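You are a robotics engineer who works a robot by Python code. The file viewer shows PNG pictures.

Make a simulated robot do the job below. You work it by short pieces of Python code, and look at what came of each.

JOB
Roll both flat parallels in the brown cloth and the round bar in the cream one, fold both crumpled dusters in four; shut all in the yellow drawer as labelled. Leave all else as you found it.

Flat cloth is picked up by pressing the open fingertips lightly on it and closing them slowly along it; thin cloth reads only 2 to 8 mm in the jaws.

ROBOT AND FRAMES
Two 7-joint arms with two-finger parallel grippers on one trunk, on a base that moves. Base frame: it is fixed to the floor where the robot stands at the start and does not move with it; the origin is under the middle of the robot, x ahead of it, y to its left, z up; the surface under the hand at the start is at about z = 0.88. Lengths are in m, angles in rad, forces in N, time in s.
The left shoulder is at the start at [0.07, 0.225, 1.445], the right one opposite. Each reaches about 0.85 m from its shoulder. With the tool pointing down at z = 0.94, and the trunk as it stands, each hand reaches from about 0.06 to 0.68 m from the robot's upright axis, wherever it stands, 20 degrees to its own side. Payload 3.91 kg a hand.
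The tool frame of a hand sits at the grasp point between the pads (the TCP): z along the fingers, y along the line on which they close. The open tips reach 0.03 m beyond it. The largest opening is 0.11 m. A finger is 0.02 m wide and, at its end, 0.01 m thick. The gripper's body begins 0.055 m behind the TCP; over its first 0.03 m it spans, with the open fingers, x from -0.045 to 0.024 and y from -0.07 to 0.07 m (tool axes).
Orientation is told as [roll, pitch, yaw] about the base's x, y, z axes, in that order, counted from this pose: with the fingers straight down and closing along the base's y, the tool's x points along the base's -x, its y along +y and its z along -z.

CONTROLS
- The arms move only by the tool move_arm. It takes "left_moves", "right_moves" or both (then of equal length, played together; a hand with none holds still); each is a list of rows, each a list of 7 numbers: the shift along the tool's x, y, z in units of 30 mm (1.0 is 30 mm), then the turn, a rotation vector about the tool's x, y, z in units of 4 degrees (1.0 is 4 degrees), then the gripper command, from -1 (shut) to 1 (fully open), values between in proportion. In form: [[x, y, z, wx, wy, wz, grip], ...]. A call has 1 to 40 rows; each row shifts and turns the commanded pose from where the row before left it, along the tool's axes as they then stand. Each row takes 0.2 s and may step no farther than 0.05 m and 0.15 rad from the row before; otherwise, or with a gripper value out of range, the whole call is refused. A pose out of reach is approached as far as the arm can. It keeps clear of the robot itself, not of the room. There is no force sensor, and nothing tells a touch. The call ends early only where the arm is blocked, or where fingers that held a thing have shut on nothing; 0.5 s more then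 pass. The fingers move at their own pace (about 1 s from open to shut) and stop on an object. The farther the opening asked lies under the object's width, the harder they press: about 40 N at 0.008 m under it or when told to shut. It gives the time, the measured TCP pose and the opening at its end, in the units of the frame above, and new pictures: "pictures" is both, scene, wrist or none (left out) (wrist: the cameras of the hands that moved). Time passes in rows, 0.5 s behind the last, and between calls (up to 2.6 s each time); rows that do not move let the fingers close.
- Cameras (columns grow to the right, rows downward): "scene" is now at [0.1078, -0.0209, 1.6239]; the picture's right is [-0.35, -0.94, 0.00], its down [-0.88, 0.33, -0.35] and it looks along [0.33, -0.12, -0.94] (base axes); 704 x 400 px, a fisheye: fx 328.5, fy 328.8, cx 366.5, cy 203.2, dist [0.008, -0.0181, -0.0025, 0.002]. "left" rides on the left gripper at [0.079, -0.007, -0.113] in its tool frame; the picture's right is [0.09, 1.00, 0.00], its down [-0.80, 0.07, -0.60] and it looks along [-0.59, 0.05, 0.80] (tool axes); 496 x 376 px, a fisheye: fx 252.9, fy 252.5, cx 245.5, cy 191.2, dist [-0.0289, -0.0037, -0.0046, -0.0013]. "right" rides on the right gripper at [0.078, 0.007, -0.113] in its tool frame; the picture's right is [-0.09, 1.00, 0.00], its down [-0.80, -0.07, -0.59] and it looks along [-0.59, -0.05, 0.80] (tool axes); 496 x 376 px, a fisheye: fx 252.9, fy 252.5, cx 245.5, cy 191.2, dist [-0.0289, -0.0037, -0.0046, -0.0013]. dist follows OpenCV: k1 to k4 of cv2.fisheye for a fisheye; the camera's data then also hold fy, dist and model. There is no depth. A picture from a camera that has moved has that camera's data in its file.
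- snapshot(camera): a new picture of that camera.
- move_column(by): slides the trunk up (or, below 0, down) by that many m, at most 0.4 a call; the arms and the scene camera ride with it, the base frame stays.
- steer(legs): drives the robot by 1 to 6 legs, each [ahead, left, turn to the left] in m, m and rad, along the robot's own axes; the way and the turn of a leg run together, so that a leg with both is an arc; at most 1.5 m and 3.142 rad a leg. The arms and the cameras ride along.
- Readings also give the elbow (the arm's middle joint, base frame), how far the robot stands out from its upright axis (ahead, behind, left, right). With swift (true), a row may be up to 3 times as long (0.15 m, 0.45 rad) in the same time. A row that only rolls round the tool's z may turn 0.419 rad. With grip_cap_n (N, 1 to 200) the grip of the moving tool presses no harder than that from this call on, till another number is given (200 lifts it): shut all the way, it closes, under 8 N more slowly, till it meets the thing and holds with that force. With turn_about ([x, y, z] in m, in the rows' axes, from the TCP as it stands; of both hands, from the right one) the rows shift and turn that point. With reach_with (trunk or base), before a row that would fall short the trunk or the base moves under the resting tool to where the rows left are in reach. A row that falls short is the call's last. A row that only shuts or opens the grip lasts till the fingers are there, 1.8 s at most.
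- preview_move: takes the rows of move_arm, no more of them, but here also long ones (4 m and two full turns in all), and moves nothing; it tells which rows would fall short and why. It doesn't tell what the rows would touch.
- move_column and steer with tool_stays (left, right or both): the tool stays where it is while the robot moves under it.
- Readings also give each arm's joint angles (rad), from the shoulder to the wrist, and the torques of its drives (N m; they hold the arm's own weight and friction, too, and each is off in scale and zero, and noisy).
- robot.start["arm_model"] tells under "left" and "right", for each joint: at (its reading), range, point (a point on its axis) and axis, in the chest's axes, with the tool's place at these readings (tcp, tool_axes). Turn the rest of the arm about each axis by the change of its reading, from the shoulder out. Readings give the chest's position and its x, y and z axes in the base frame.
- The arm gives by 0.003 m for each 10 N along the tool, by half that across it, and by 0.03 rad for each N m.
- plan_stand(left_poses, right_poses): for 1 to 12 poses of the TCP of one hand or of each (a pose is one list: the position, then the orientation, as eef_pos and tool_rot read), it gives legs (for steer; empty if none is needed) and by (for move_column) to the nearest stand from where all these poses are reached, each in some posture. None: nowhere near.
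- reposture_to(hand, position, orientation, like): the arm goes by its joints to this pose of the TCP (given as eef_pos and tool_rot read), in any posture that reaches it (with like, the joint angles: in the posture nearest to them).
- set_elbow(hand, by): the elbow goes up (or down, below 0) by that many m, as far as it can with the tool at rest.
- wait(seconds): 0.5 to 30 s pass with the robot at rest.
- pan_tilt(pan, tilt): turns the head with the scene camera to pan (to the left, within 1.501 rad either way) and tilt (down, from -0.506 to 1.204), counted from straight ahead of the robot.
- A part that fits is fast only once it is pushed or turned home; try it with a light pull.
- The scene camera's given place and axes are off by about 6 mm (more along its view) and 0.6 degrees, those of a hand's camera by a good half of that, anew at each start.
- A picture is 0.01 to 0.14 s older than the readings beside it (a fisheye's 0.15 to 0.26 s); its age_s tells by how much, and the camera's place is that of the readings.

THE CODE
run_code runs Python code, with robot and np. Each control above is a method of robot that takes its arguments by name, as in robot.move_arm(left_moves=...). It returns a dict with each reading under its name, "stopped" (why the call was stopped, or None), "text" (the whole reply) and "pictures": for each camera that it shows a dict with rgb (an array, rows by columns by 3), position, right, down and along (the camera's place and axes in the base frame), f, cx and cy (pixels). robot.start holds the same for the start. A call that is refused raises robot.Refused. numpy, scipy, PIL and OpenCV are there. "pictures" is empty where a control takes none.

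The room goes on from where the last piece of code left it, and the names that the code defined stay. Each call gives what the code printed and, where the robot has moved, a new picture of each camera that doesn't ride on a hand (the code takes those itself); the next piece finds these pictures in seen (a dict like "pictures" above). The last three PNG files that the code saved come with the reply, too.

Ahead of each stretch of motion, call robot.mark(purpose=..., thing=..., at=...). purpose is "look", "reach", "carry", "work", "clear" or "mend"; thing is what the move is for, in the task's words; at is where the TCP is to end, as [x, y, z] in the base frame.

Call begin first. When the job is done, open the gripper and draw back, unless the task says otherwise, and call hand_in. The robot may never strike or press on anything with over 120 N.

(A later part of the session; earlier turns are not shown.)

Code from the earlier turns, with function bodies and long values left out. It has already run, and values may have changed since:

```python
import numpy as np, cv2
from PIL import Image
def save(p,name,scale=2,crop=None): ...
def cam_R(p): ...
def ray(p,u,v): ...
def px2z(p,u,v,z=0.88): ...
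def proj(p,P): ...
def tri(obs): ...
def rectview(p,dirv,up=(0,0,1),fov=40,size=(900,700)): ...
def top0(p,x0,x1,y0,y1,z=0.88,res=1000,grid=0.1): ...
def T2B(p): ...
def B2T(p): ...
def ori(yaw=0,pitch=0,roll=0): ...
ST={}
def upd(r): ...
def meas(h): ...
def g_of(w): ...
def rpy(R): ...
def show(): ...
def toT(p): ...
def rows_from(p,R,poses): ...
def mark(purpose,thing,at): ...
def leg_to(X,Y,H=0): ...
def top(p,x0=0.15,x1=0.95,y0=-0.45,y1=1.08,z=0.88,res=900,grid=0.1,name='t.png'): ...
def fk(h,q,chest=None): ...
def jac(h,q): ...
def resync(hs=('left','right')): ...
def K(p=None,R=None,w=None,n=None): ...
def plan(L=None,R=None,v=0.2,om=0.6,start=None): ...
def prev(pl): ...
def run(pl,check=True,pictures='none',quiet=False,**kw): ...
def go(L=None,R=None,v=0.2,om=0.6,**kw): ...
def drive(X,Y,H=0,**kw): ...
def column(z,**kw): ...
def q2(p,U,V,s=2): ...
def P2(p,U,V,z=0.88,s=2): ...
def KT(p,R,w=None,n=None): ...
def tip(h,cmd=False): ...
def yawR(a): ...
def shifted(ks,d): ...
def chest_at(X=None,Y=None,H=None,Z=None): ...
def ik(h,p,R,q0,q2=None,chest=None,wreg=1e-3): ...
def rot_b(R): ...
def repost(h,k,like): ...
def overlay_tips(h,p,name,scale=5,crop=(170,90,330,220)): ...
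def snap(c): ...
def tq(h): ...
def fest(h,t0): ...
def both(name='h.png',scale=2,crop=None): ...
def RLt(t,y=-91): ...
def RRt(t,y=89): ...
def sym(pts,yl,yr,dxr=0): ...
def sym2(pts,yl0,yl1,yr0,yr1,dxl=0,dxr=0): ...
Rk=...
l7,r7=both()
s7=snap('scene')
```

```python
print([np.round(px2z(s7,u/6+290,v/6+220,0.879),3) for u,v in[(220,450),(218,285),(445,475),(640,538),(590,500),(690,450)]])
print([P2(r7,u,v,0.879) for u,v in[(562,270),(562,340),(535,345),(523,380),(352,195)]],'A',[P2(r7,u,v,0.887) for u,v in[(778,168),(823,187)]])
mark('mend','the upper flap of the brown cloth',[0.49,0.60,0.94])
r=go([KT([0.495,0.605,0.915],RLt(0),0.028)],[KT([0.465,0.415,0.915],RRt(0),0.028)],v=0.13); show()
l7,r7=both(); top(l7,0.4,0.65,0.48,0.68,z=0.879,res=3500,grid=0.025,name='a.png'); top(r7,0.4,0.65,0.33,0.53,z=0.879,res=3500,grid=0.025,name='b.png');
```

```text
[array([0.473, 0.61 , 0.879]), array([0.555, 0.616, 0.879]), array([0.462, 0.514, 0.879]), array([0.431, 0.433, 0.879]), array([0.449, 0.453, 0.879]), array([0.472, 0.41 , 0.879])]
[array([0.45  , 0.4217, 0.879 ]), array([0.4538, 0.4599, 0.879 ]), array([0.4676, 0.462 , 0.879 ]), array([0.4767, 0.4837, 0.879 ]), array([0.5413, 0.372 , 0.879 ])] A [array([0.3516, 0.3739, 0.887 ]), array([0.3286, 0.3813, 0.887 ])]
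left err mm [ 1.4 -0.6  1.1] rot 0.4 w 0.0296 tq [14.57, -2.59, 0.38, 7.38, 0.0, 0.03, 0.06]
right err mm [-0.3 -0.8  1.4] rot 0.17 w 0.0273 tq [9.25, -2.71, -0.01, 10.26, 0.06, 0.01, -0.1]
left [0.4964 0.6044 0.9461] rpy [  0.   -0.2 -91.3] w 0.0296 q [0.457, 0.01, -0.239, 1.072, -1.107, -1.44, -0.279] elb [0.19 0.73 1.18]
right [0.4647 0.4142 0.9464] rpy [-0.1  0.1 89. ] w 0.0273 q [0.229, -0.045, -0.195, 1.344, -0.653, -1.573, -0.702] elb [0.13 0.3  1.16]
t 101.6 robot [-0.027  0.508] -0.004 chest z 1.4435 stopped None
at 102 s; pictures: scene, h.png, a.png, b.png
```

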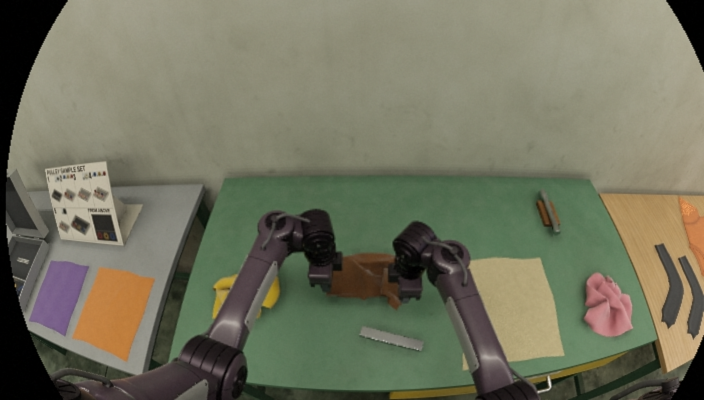

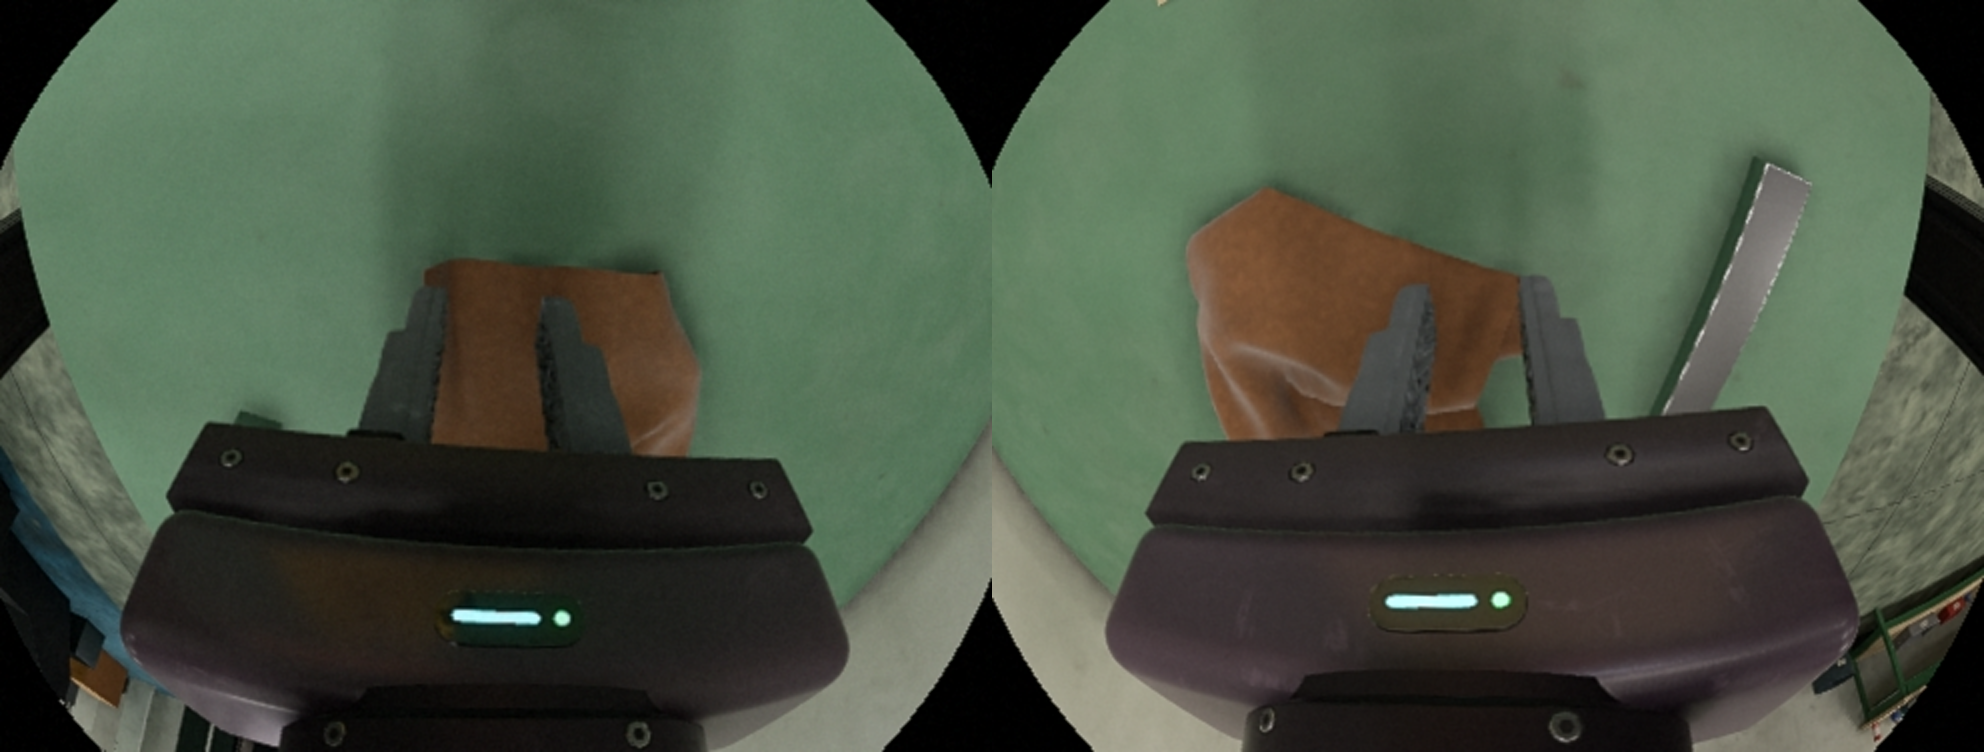

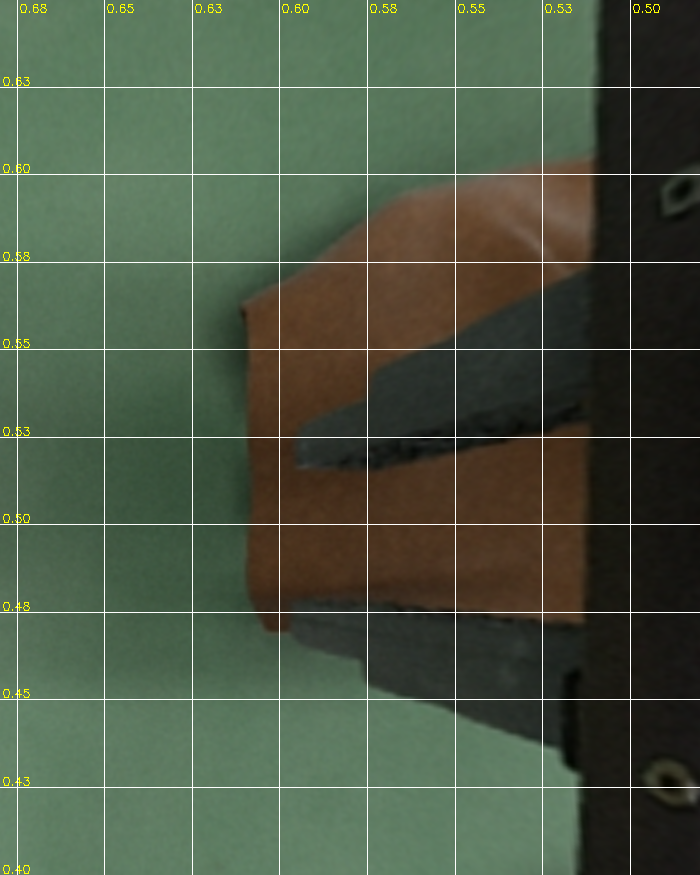

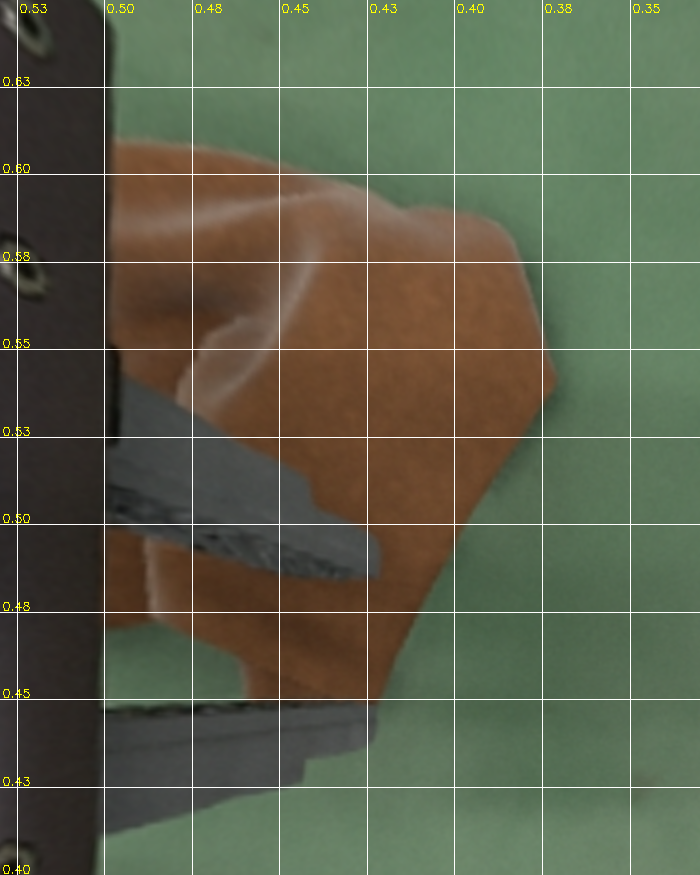

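```python
def pinch(pl_=None,Rl=None,pr_=None,Rr=None,z=0.877,w=None,n0=3,sl=(0,0,0),sr=(0,0,0),cap=30,nclose=7):
    def ks(p,R,s):
        if p is None: return None
        a=np.array([p[0],p[1],z])
        return [KT(a+[0,0,0.014],R,w,n0),KT(a,R,n=2),K(n=1),KT(a+np.array(s),R,0.0,n=nclose),K(n=1)]
    return go(ks(pl_,Rl,sl),ks(pr_,Rr,sr),grip_cap_n=cap)
r=pinch((0.494,0.597),RLt(0),(0.461,0.437),RRt(0),z=0.878,n0=2)
l7,r7=both(scale=3,crop=(110,40,380,240))
```

```text
left err mm [ 1.5 -1.2  3.3] rot 0.46 w 0.0016 tq [13.56, -2.32, 0.78, 5.86, 0.12, 0.07, 0.03]
right err mm [ 0.7 -0.3  3.9] rot 0.37 w 0.0052 tq [7.79, -2.68, 0.61, 7.12, 0.02, -0.14, -0.11]
at 106 s; pictures: scene, h.png
```

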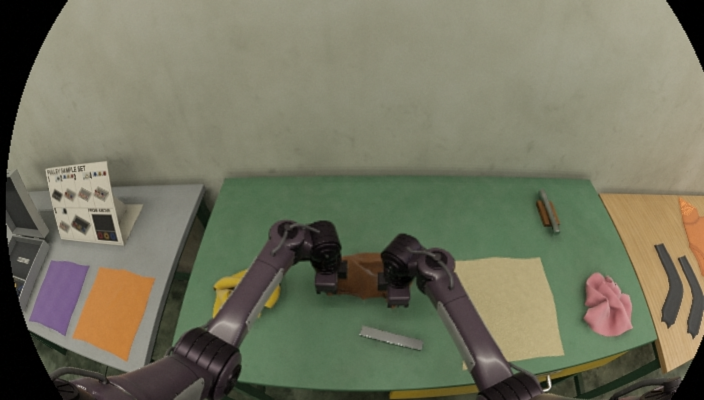

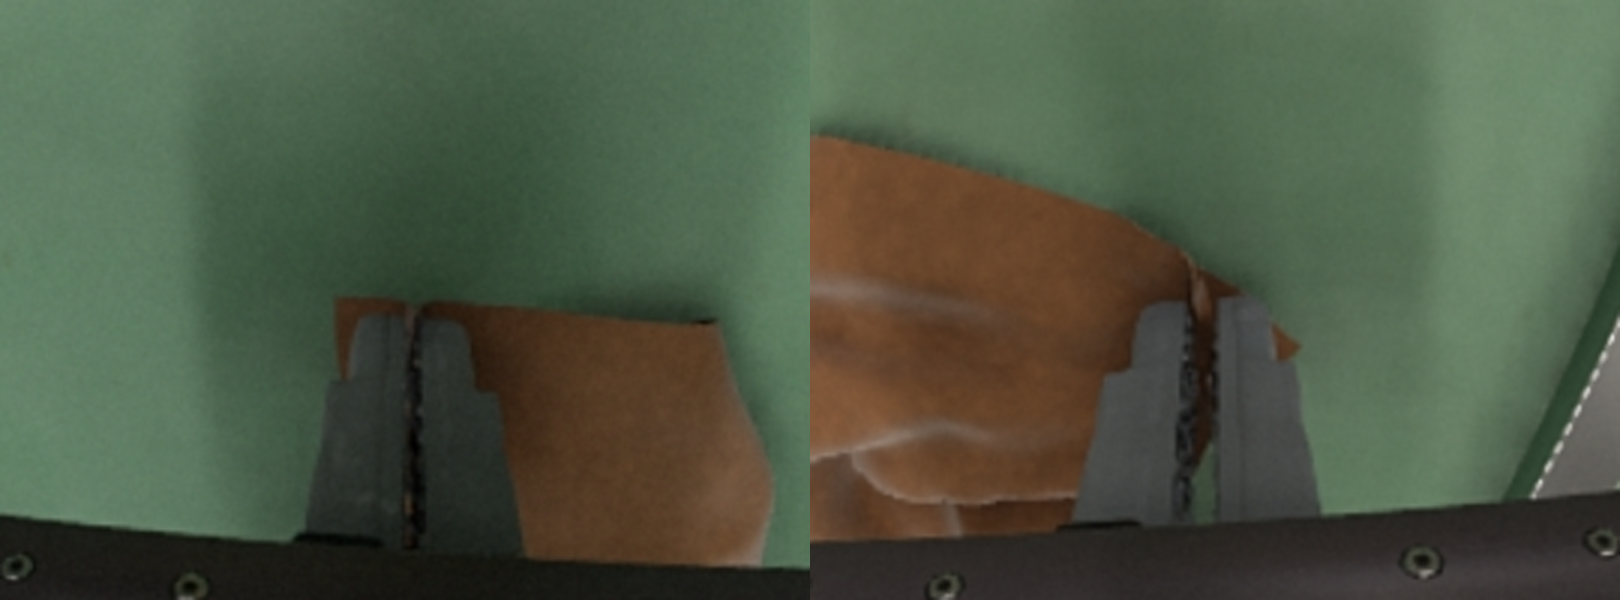

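```python
Lk=[KT([0.51,0.60,0.92],RLt(8),n=2),KT([0.58,0.612,0.955],RLt(22),n=4),KT([0.665,0.615,0.925],RLt(33),n=5)]
Rk=[KT([0.485,0.425,0.92],RRt(8),n=2),KT([0.575,0.385,0.955],RRt(22),n=4),KT([0.665,0.375,0.925],RRt(33),n=5)]
r=go(Lk,Rk); show()
l7,r7=both(); s7=snap('scene'); save(s7,'a.png',6,(290,220,490,360))
```

```text
left err mm [ 1.6 -2.1  0.9] rot 0.42 w 0.0016 tq [17.15, -1.07, 3.76, 6.6, 0.87, 0.2, 0.08]
right err mm [1.7 0.3 0.6] rot 0.12 w 0.0049 tq [13.23, 0.01, 3.79, 9.78, 0.72, 0.29, -0.11]
left [0.6503 0.6132 0.9511] rpy [ 32.9  -0.2 -91.3] w 0.0016 q [0.698, 0.213, -0.866, 0.909, -0.34, -0.784, -0.476] elb [0.25 0.78 1.23]
right [0.6504 0.3756 0.9508] rpy [-33.   -0.1  89. ] w 0.0049 q [0.595, 0.192, -0.66, 0.953, -0.23, -0.834, -0.717] elb [0.22 0.24 1.21]
t 109.2 robot [-0.027  0.508] -0.004 chest z 1.4435 stopped None
at 109 s; pictures: scene, h.png, a.png
```

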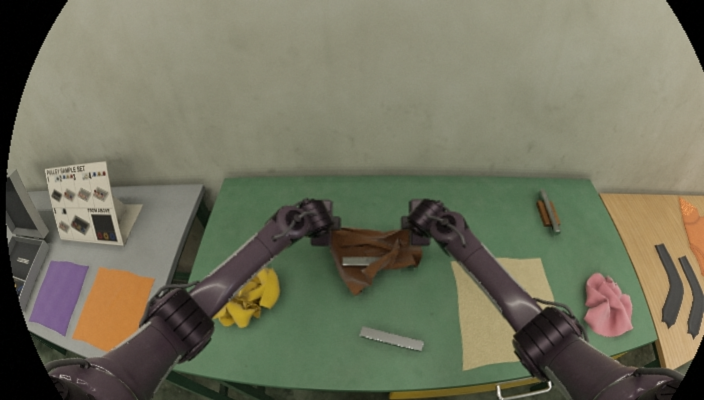

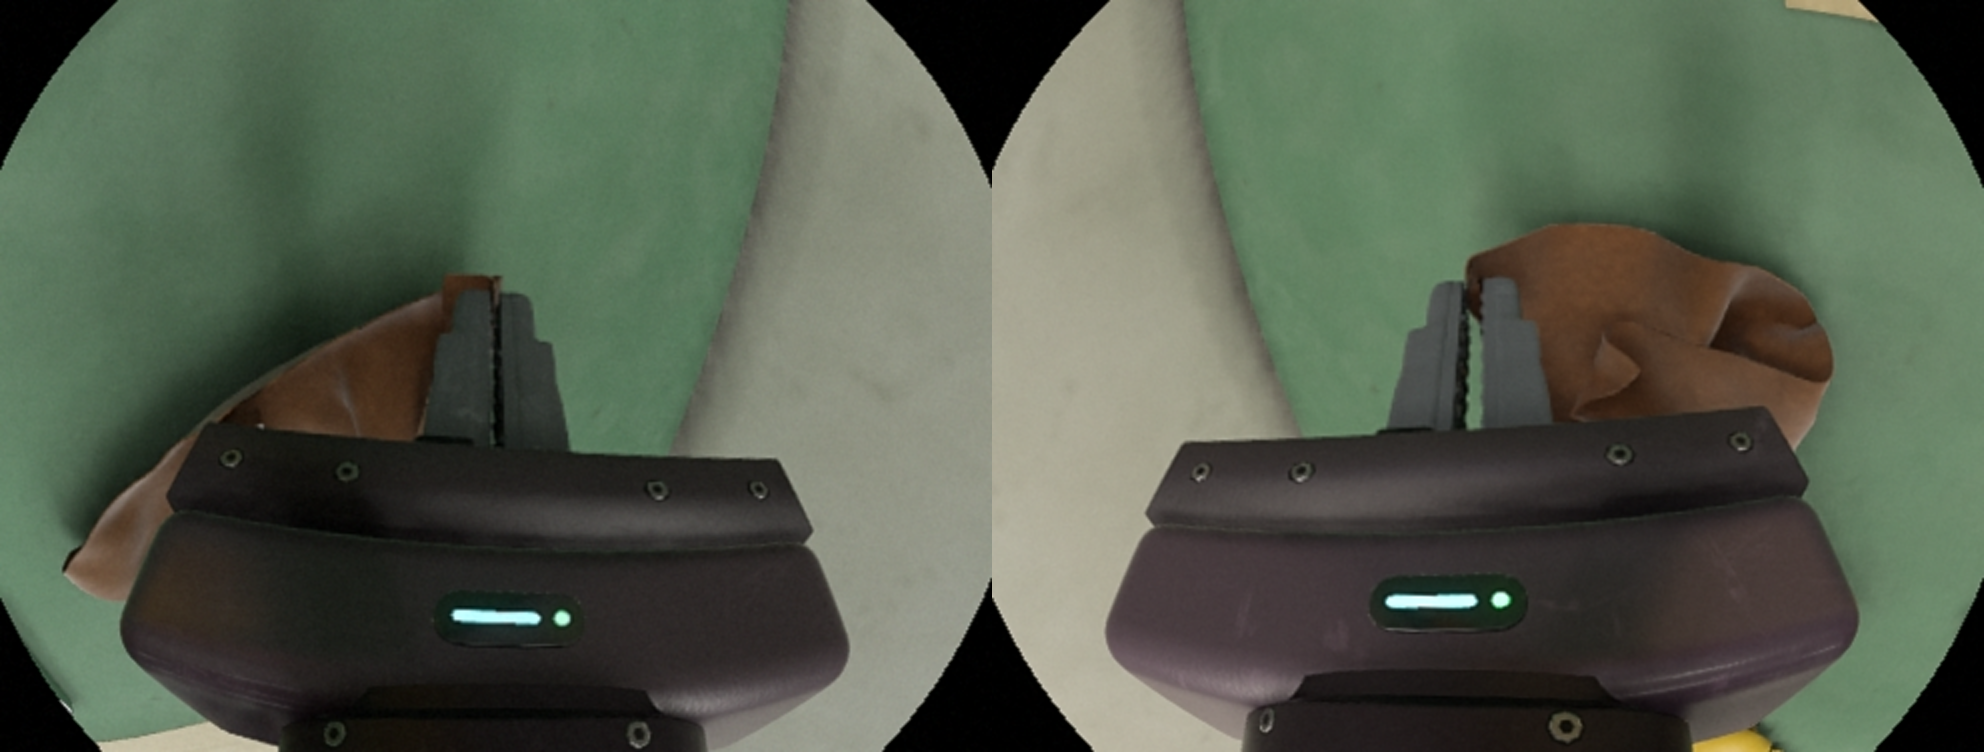

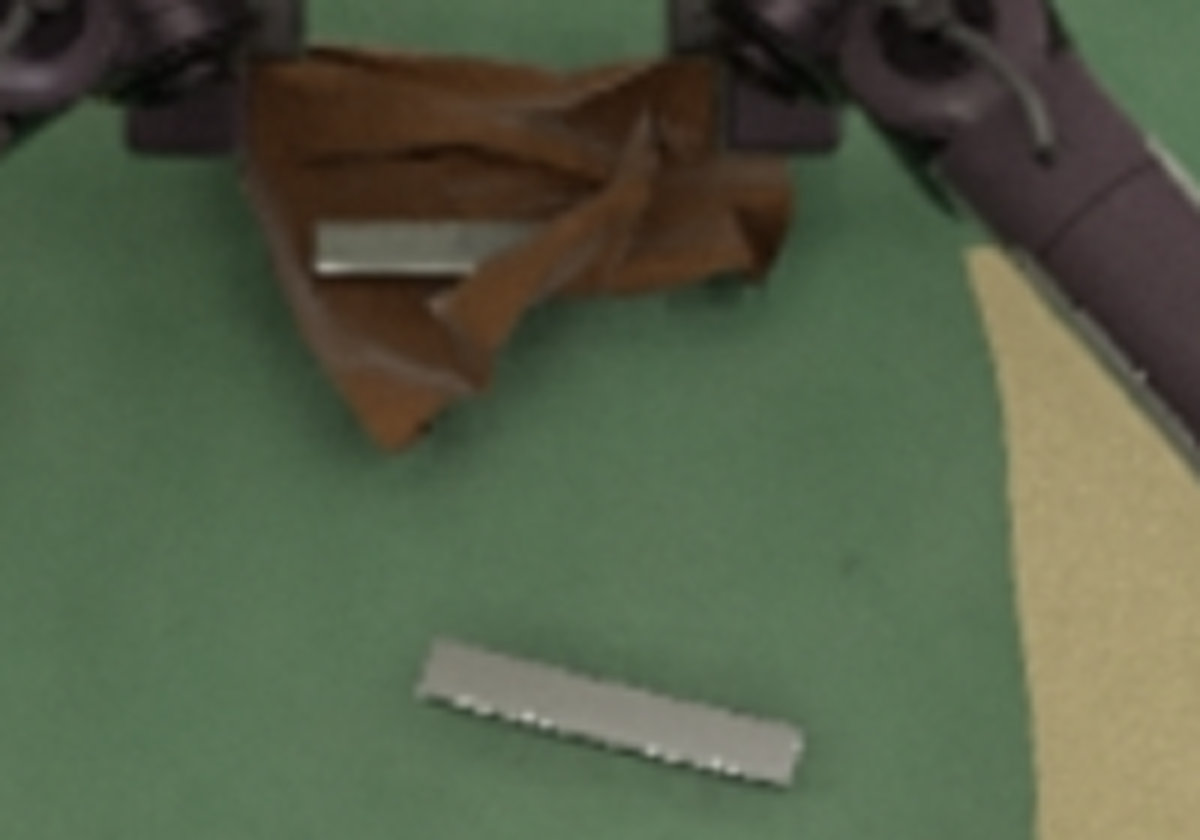

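```python
print([np.round(px2z(s7,(u+.5)/6-.5+290,(v+.5)/6-.5+220,0.890),3) for u,v in[(320,225),(316,270),(540,225),(475,270)]],[np.round(px2z(s7,(u+.5)/6-.5+290,(v+.5)/6-.5+220,0.887),3) for u,v in[(438,640),(418,693),(804,732),(790,785)]])
print([P2(l7,u,v,0.889) for u,v in[(262,427)]])
RA4=ori(75); 
Lk=[KT([0.655,0.625,0.893],RLt(30),n=3),K(w=0.035,n=1),KT([0.65,0.62,0.93],RLt(27),n=2),KT([0.60,0.56,0.935],RLt(10),0.045,n=3),KT([0.578,0.535,0.925],RLt(0),n=2)]
Rk=[KT([0.655,0.37,0.893],RRt(30),n=3),K(w=0.035,n=1),KT([0.645,0.37,0.935],RRt(27),n=2),KT([0.46,0.42,0.94],RRt(10,80),0.045,n=5),KT([0.36,0.449,0.91],RA4,n=3)]
r=go(Lk,Rk); show()
l7,r7=both(); s7=snap('scene')
```

```text
[array([0.582, 0.571, 0.89 ]), array([0.558, 0.572, 0.89 ]), array([0.582, 0.472, 0.89 ]), array([0.559, 0.502, 0.89 ])] [array([0.386, 0.518, 0.887]), array([0.363, 0.526, 0.887]), array([0.343, 0.373, 0.887]), array([0.321, 0.381, 0.887])]
[array([0.5891, 0.568 , 0.889 ])]
left err mm [-0.3 -0.3  1.2] rot 0.32 w 0.0455 tq [19.18, -3.92, 0.47, 7.01, 0.03, -0.01, 0.07]
right err mm [ 0.5 -0.4  0.9] rot 0.28 w 0.046 tq [6.02, -3.79, -0.24, 10.58, 0.08, -0.02, -0.1]
left [0.5777 0.5347 0.9562] rpy [ -0.1   0.1 -91.3] w 0.0455 q [0.906, -0.155, -0.464, 0.389, -0.752, -1.173, -0.468] elb [0.29 0.68 1.28]
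right [0.3605 0.4486 0.9409] rpy [-0.1 -0.1 75.2] w 0.046 q [-0.07, 0.017, -0.375, 1.667, -0.499, -1.592, -0.44] elb [0.04 0.29 1.14]
t 114.1 robot [-0.027  0.508] -0.004 chest z 1.444 stopped None
at 114 s; pictures: scene, h.png
```

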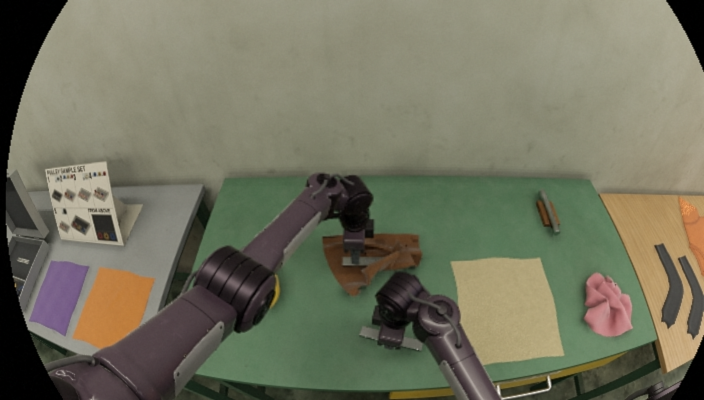

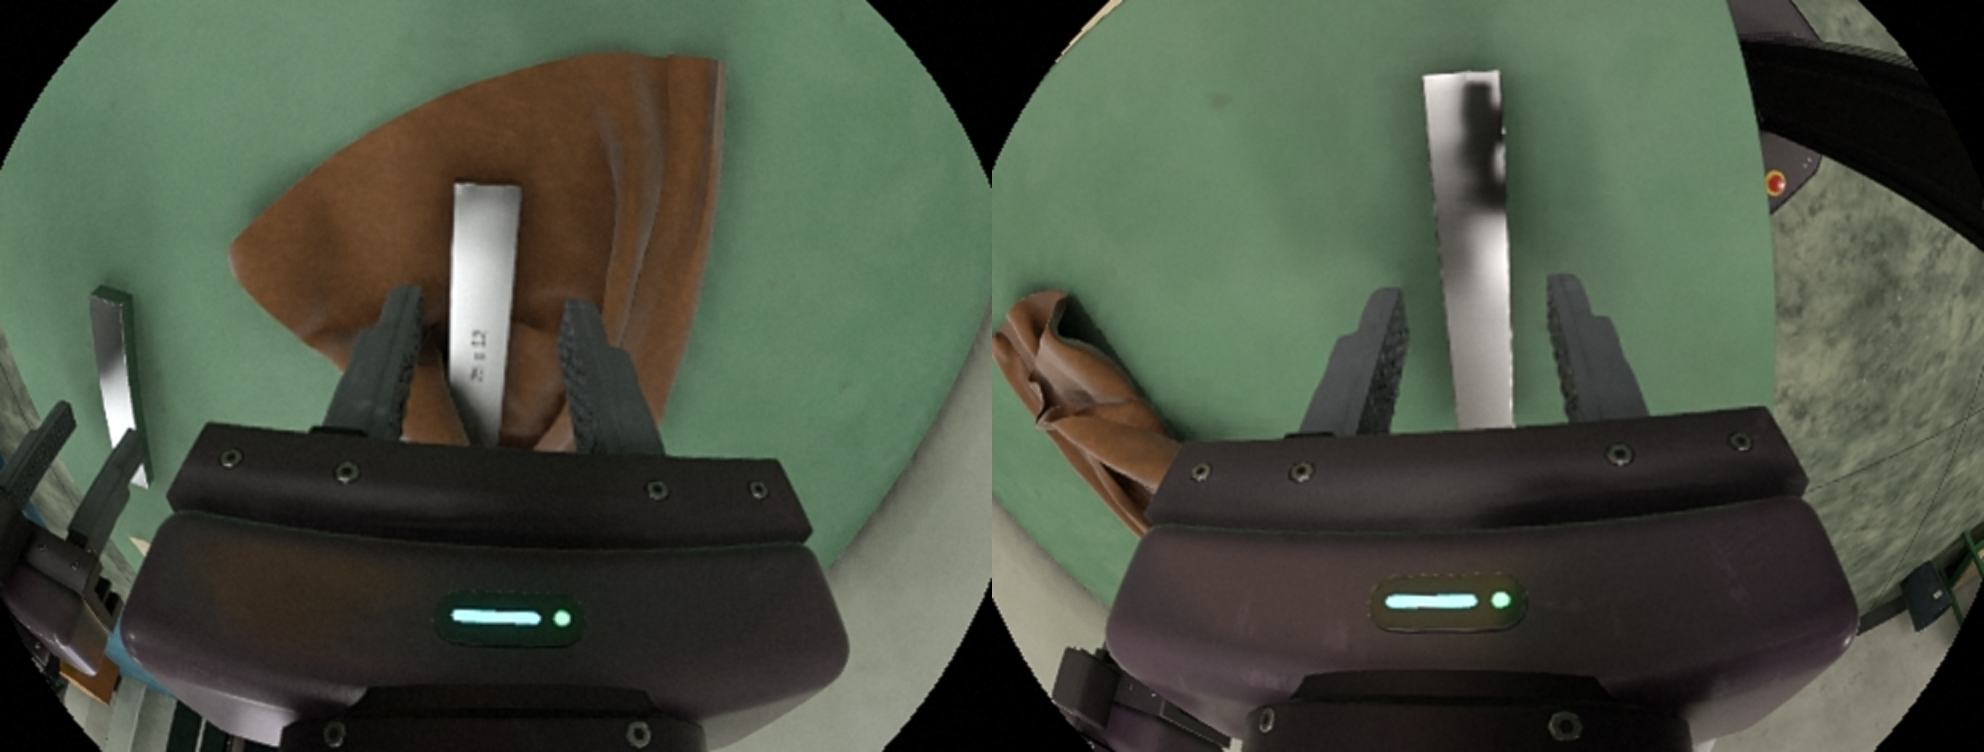

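```python
b=[P2(l7,u,v,0.890) for u,v in[(455,183),(521,186),(449,370),(505,372)]]; a=[P2(r7,u,v,0.887) for u,v in[(432,75),(508,71),(464,428),(522,427)]]; print(b,a)
a0=(a[0]+a[1])/2; a1=(a[2]+a[3])/2; da=(a1-a0)/np.linalg.norm(a1-a0); ca=a0+0.075*da; ha=np.degrees(np.arctan2(da[1],da[0]))
b0=(b[0]+b[1])/2; b1=(b[2]+b[3])/2; db=(b1-b0)/np.linalg.norm(b1-b0); cb=b0+0.075*db; hb=np.degrees(np.arctan2(db[1],db[0])); gb=b0+0.045*db
print(ca,ha,cb,hb,gb)
r=go([KT([gb[0],gb[1],0.90],ori(hb),0.04,n=2),KT([gb[0],gb[1],0.8845],ori(hb),n=2),K(w=0.0,n=1)],[KT([ca[0],ca[1],0.897],ori(ha),n=2),KT([ca[0],ca[1],0.882],ori(ha),n=2),K(w=0.0,n=1)],grip_cap_n=60); show()
print(tip('left'),tip('right'))
Lk=[KT([gb[0],gb[1]+0.01,0.893],ori(hb),n=2),KT([gb[0]-0.01,gb[1]+0.08,0.905],ori(hb),n=4),KT([0.52,0.64,0.915],ori(hb),n=3)]
Rk=[KT([ca[0],ca[1]-0.005,0.90],ori(ha),n=2),KT([0.41,0.27,0.905],ori(85),n=5),KT([0.43,0.20,0.893],ori(89.5),n=3)]
r=go(Lk,Rk); show(); l7,r7=both()
```

```text
[array([0.5617, 0.5702, 0.89  ]), array([0.5853, 0.5706, 0.89  ]), array([0.5618, 0.4888, 0.89  ]), array([0.5859, 0.4894, 0.89  ])] [array([0.3513, 0.375 , 0.887 ]), array([0.3285, 0.3821, 0.887 ]), array([0.3944, 0.5156, 0.887 ]), array([0.3699, 0.5239, 0.887 ])]
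[0.36139973 0.45040236 0.887     ] 73.34171456160564 [0.57382288 0.49540069 0.89      ] -89.75334072639201 [0.57369373 0.52540042 0.89      ]
left err mm [ 1.  -1.6  0.5] rot 0.35 w 0.0244 tq [19.88, -4.98, -0.46, 7.29, 0.07, -0.01, 0.03]
right err mm [ 0.2 -0.8  1.7] rot 0.2 w 0.0244 tq [6.1, -3.75, -0.1, 9.68, -0.03, 0.4, -0.13]
left [0.5747 0.5238 0.915 ] rpy [ -0.3   0.  -90. ] w 0.0244 q [0.944, -0.274, -0.335, 0.122, -0.25, -1.079, -0.934] elb [0.29 0.65 1.29]
right [0.3616 0.4496 0.9137] rpy [ 0.1 -0.1 73.2] w 0.0244 q [-0.042, 0.045, -0.415, 1.578, -0.464, -1.513, -0.401] elb [0.05 0.28 1.14]
t 116.5 robot [-0.027  0.508] -0.004 chest z 1.4441 stopped None
[0.57450201 0.52383203 0.88500037] [0.36155231 0.4496515  0.88370012]
left err mm [ 0.2 -1.1  1.2] rot 0.33 w 0.0244 tq [17.25, -2.58, 0.36, 8.21, 0.01, 0.12, 0.01]
right err mm [-0.4  0.4  1.4] rot 0.3 w 0.0244 tq [8.95, 4.57, 0.17, 11.66, 0.09, 0.06, -0.05]
left [0.5202 0.6389 0.9462] rpy [ -0.2   0.1 -90. ] w 0.0244 q [0.468, 0.021, -0.152, 1.047, -0.927, -1.464, -0.517] elb [0.2  0.74 1.18]
right [0.4296 0.2004 0.9244] rpy [ 0.2 -0.2 89.3] w 0.0244 q [0.094, 0.063, 0.33, 1.433, -0.836, -1.529, -1.059] elb [0.09 0.26 1.15]
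t 119.7 robot [-0.027  0.508] -0.004 chest z 1.4435 stopped None
at 120 s; pictures: scene, h.png
```

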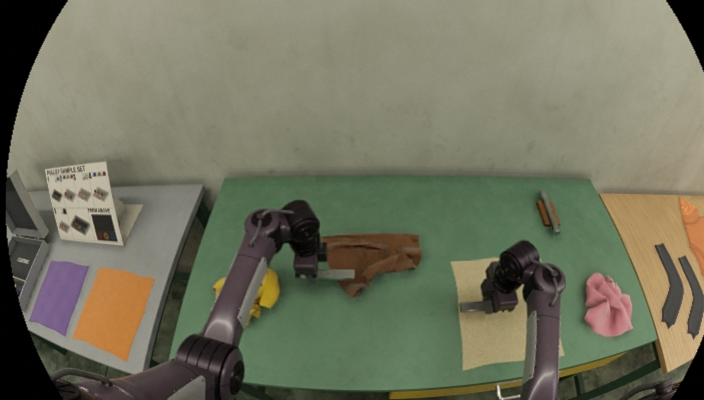

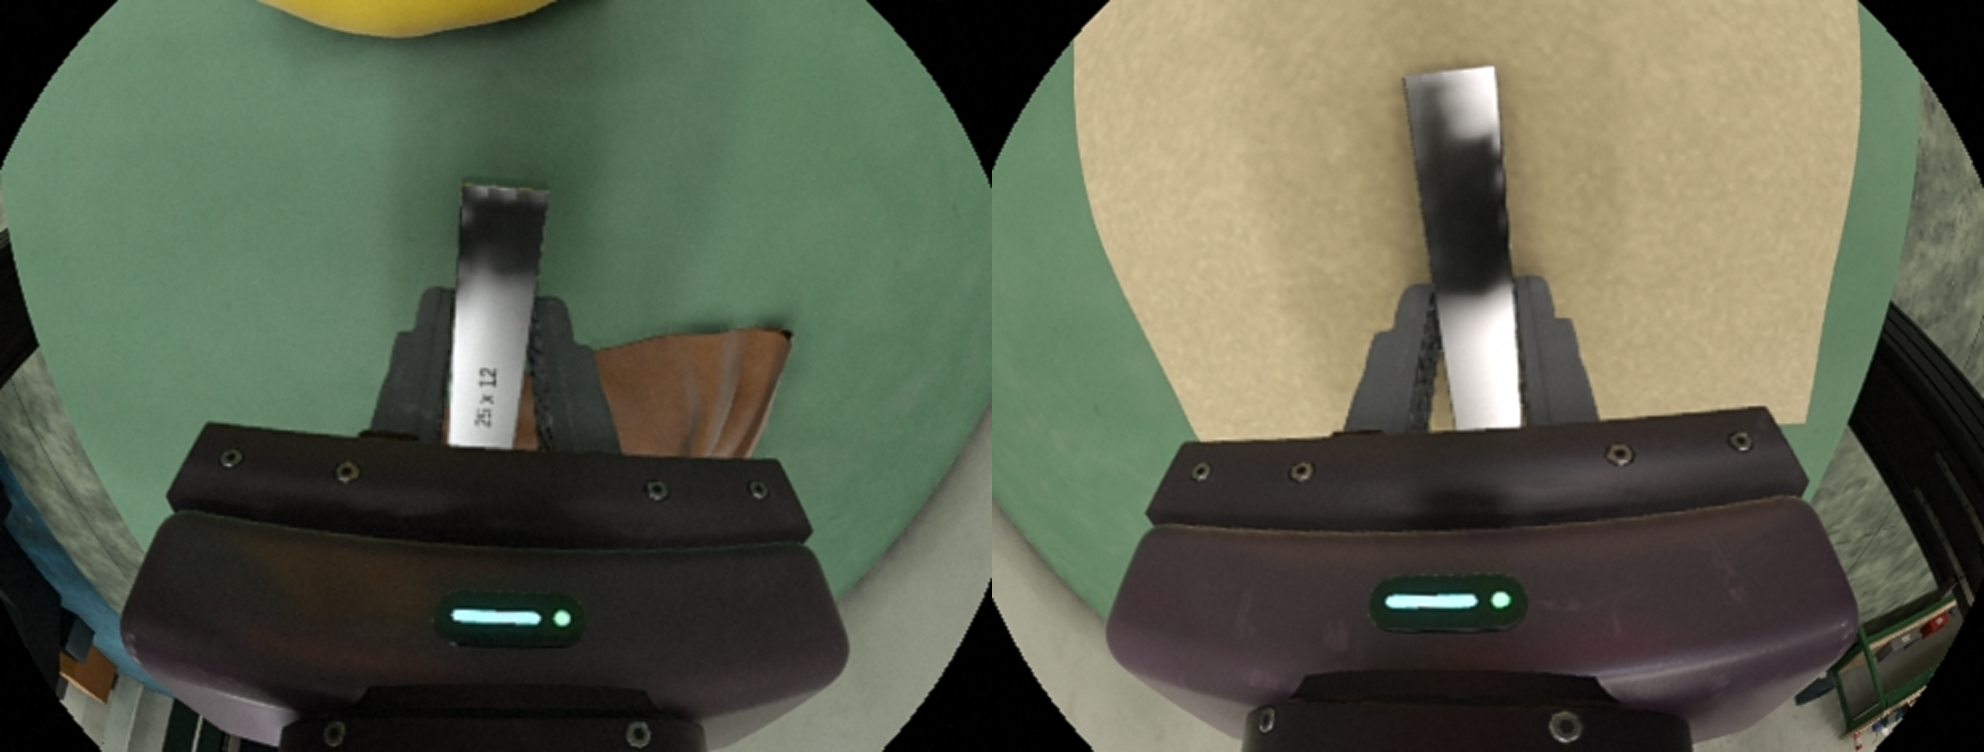

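```python
Lk=[KT([0.36,0.67,0.91],ori(hb),n=4),KT([0.305,0.775,0.895],ori(hb),n=4),KT([0.305,0.78,0.8825],ori(hb),n=2),K(w=0.045,n=1),KT([0.31,0.77,0.92],RLt(0),n=2),KT([0.50,0.64,0.935],RLt(0),0.03,n=6),KT([0.54,0.615,0.92],RLt(0),n=2)]
Rk=[KT([0.43,0.20,0.8835],ori(89.5),n=4),K(n=4),K(n=2),K(w=0.045,n=1),KT([0.435,0.21,0.92],RRt(0),n=2),KT([0.52,0.35,0.93],RRt(0),0.03,n=6),KT([0.54,0.385,0.92],RRt(0),n=2)]
r=go(Lk,Rk)
if r:
    drive(0.055,0.50); show(); l7,r7=both(); s7=snap('scene'); save(s7,'a.png',6,(290,250,490,360))
```

```text
left err mm [ 0.9 -0.7  0.7] rot 0.41 w 0.0294 tq [15.99, -2.51, 0.11, 7.86, -0.09, -0.04, 0.05]
right err mm [0.2 0.8 1.1] rot 0.22 w 0.0294 tq [12.32, -2.05, 0.78, 10.51, 0.06, -0.05, -0.15]
stopped None
left [0.6244 0.6076 0.9509] rpy [ -0.3  -0.1 -91.2] w 0.0294 q [0.525, -0.028, -0.192, 0.97, -0.747, -1.461, -0.668] elb [0.3  0.71 1.2 ]
right [0.6241 0.3789 0.9513] rpy [-0.2  0.  88.9] w 0.0294 q [0.466, -0.03, -0.152, 1.051, -0.579, -1.496, -0.826] elb [0.28 0.29 1.18]
t 127.3 robot [0.059 0.501] -0.001 chest z 1.4438 stopped None
at 127 s; pictures: scene, h.png, a.png
```

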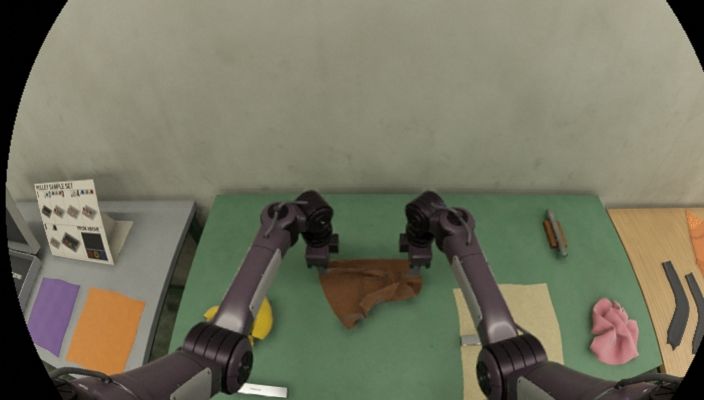

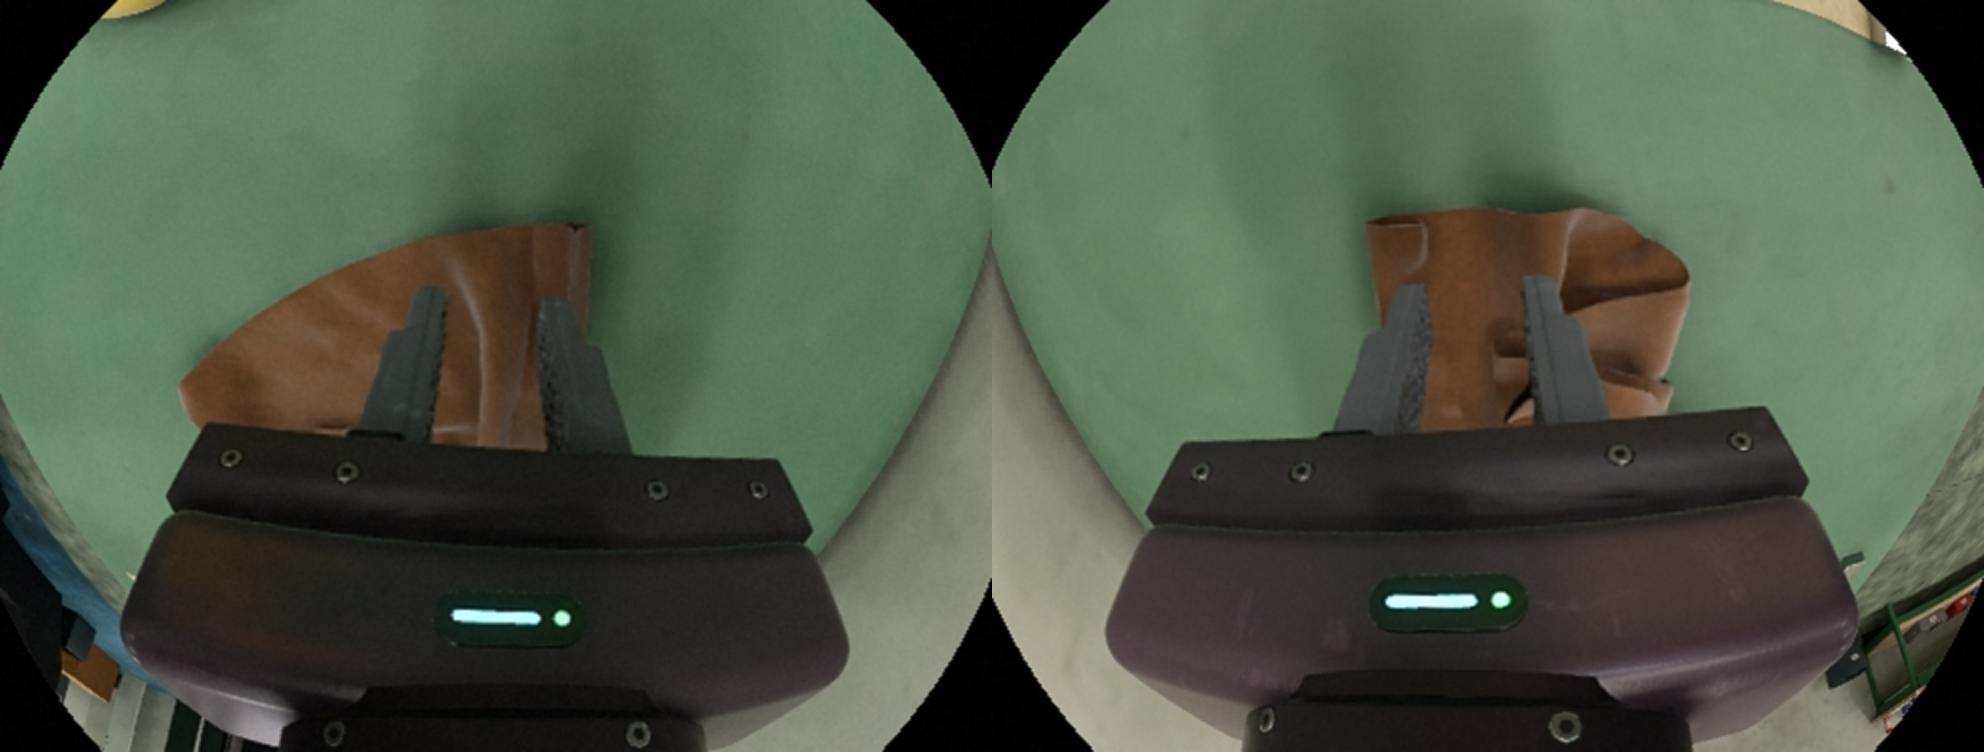

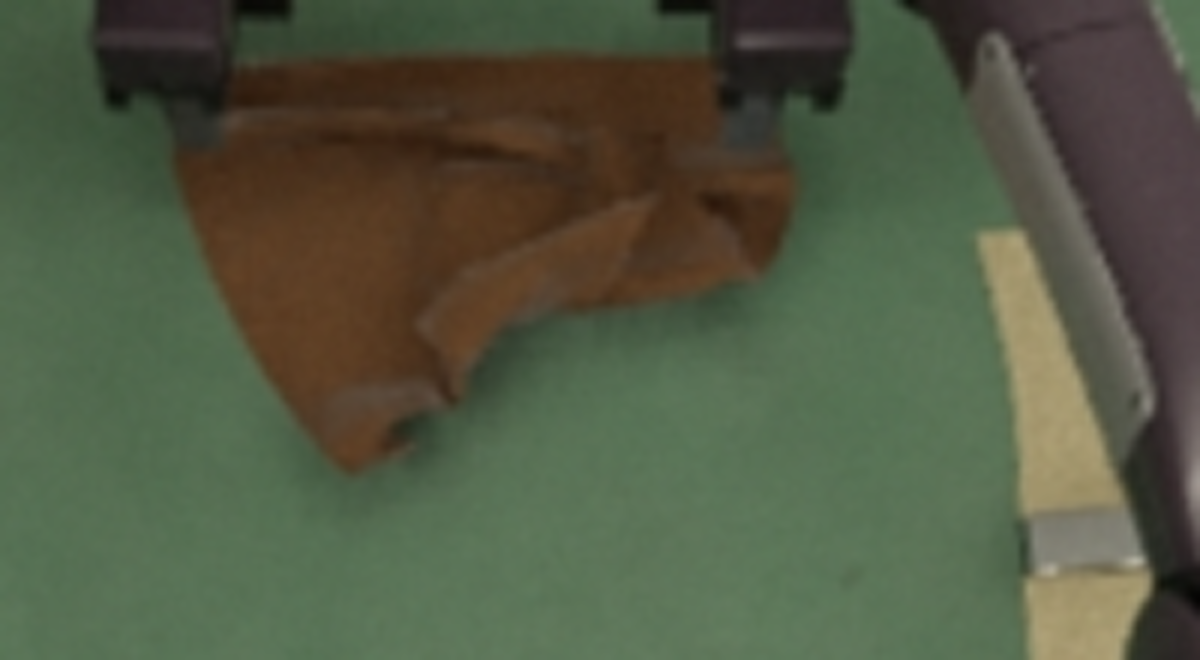

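```python
def zoom(p,crop,s):
    return cv2.resize(p['rgb'][crop[1]:crop[3],crop[0]:crop[2]],None,fx=s,fy=s,interpolation=cv2.INTER_CUBIC)
def enh(im,g=0.7,lo=None):
    x=im.astype(np.float32); a,b=np.percentile(x,1),np.percentile(x,99.5); return (np.clip((x-a)/(b-a),0,1)**g*255).astype(np.uint8)
Image.fromarray(np.hstack([enh(zoom(l7,(220,90,320,190),8)),enh(zoom(r7,(165,85,265,185),8))])).save('a.png')
print([P2(l7,u,v,0.879) for u,v in[(591,225),(574,225),(532,225),(535,280)]],[P2(r7,u,v,0.879) for u,v in[(376,220),(430,224),(433,265),(386,300)]])
```

```text
[array([0.6603, 0.629 , 0.879 ]), array([0.6537, 0.6283, 0.879 ]), array([0.6376, 0.6267, 0.879 ]), array([0.6412, 0.6035, 0.879 ])] [array([0.6645, 0.3583, 0.879 ]), array([0.6439, 0.363 , 0.879 ]), array([0.6454, 0.3805, 0.879 ]), array([0.6675, 0.3938, 0.879 ])]
at 127 s; pictures: a.png
```

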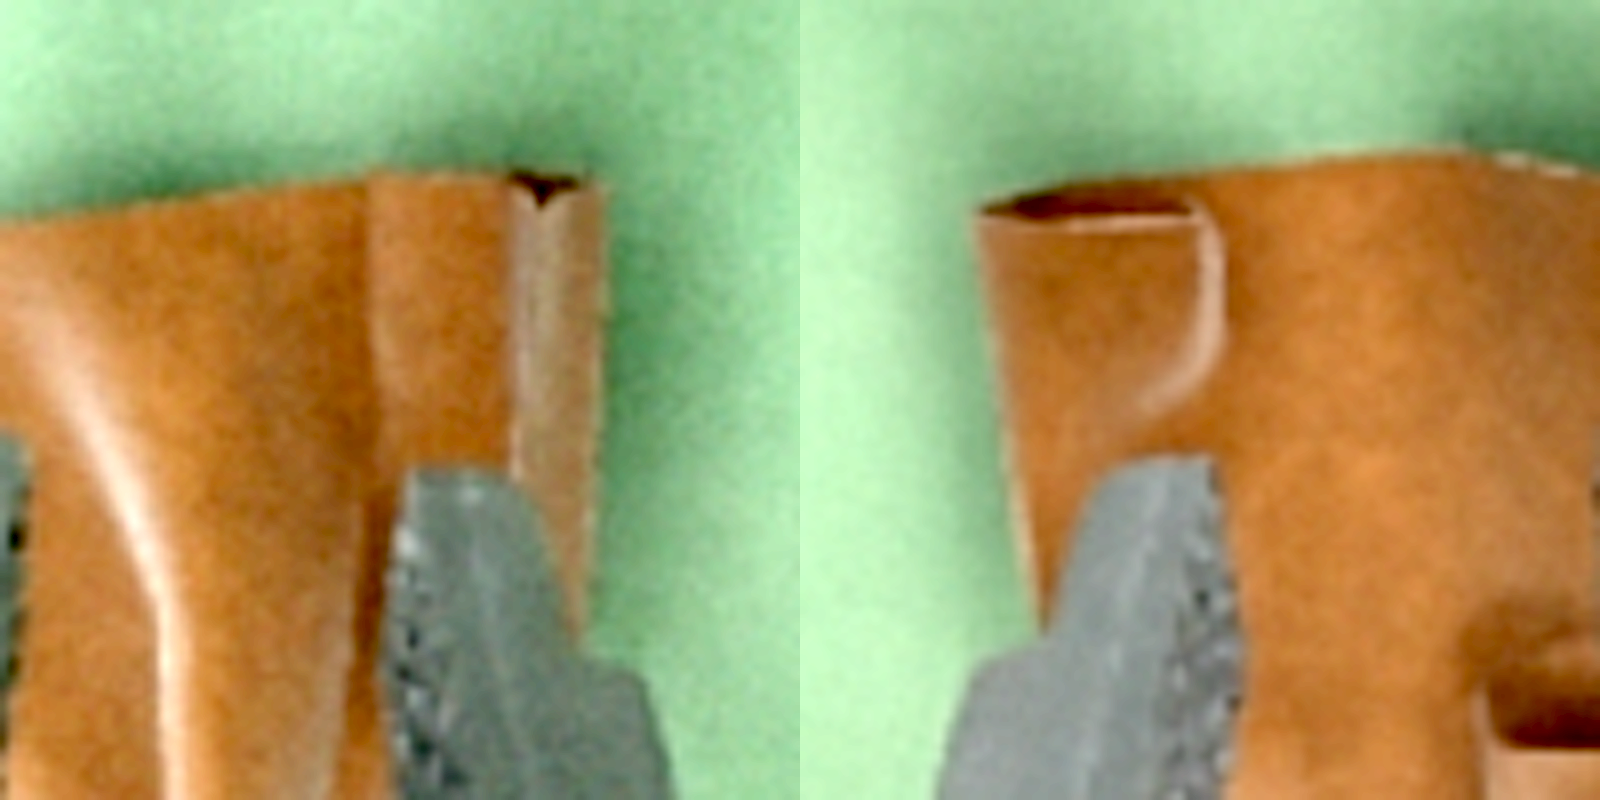

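```python
mark('mend','the brown cloth, to lay it flat again',[0.60,0.62,1.19])
r=pinch((0.646,0.613),RLt(0),(0.649,0.374),RRt(0),z=0.878,n0=3)
print(tip('left'),tip('right'))
Lk=[KT([0.64,0.614,0.92],RLt(10),n=2),KT([0.63,0.617,1.05],RLt(40)),KT([0.63,0.619,1.19],RLt(65))]
Rk=[KT([0.642,0.373,0.92],RRt(10),n=2),KT([0.63,0.371,1.05],RRt(40)),KT([0.63,0.369,1.19],RRt(65))]
if min(ST['left_width'],ST['right_width'])>0.0005:
    r=go(Lk,Rk); show()
l7,r7=both(); s7=snap('scene'); save(s7,'a.png',5,(270,150,490,330))
```

```text
left err mm [ 2.4 -0.   3.5] rot 0.46 w 0.0021 tq [13.56, -1.9, -0.02, 4.7, -0.22, -0.48, 0.05]
right err mm [1.7 0.4 3.3] rot 0.49 w 0.0023 tq [10.67, 0.04, 0.88, 6.58, 0.13, -0.26, -0.09]
[0.64862895 0.61310377 0.88150097] [0.6509468  0.37448792 0.88130079]
left err mm [-2.2 -0.5  1.5] rot 0.63 w 0.0021 tq [12.32, 4.81, 7.08, 2.98, 1.74, -0.28, -0.01]
right err mm [-2.1  1.8  1.7] rot 0.68 w 0.0021 tq [9.44, 6.41, 8.51, 4.56, 1.48, -0.23, -0.16]
left [0.6006 0.619  1.2042] rpy [ 65.2  -0.4 -91.4] w 0.0021 q [0.787, 0.871, -1.395, 2.142, 0.557, -1.155, -0.644] elb [0.28 0.94 1.3 ]
right [0.6007 0.3712 1.2044] rpy [-65.   -0.4  89.6] w 0.0021 q [0.679, 0.862, -1.292, 2.147, 0.63, -1.15, -0.761] elb [0.26 0.06 1.28]
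t 135.1 robot [0.059 0.502] -0.001 chest z 1.444 stopped None
at 137 s; pictures: scene, h.png, a.png
```

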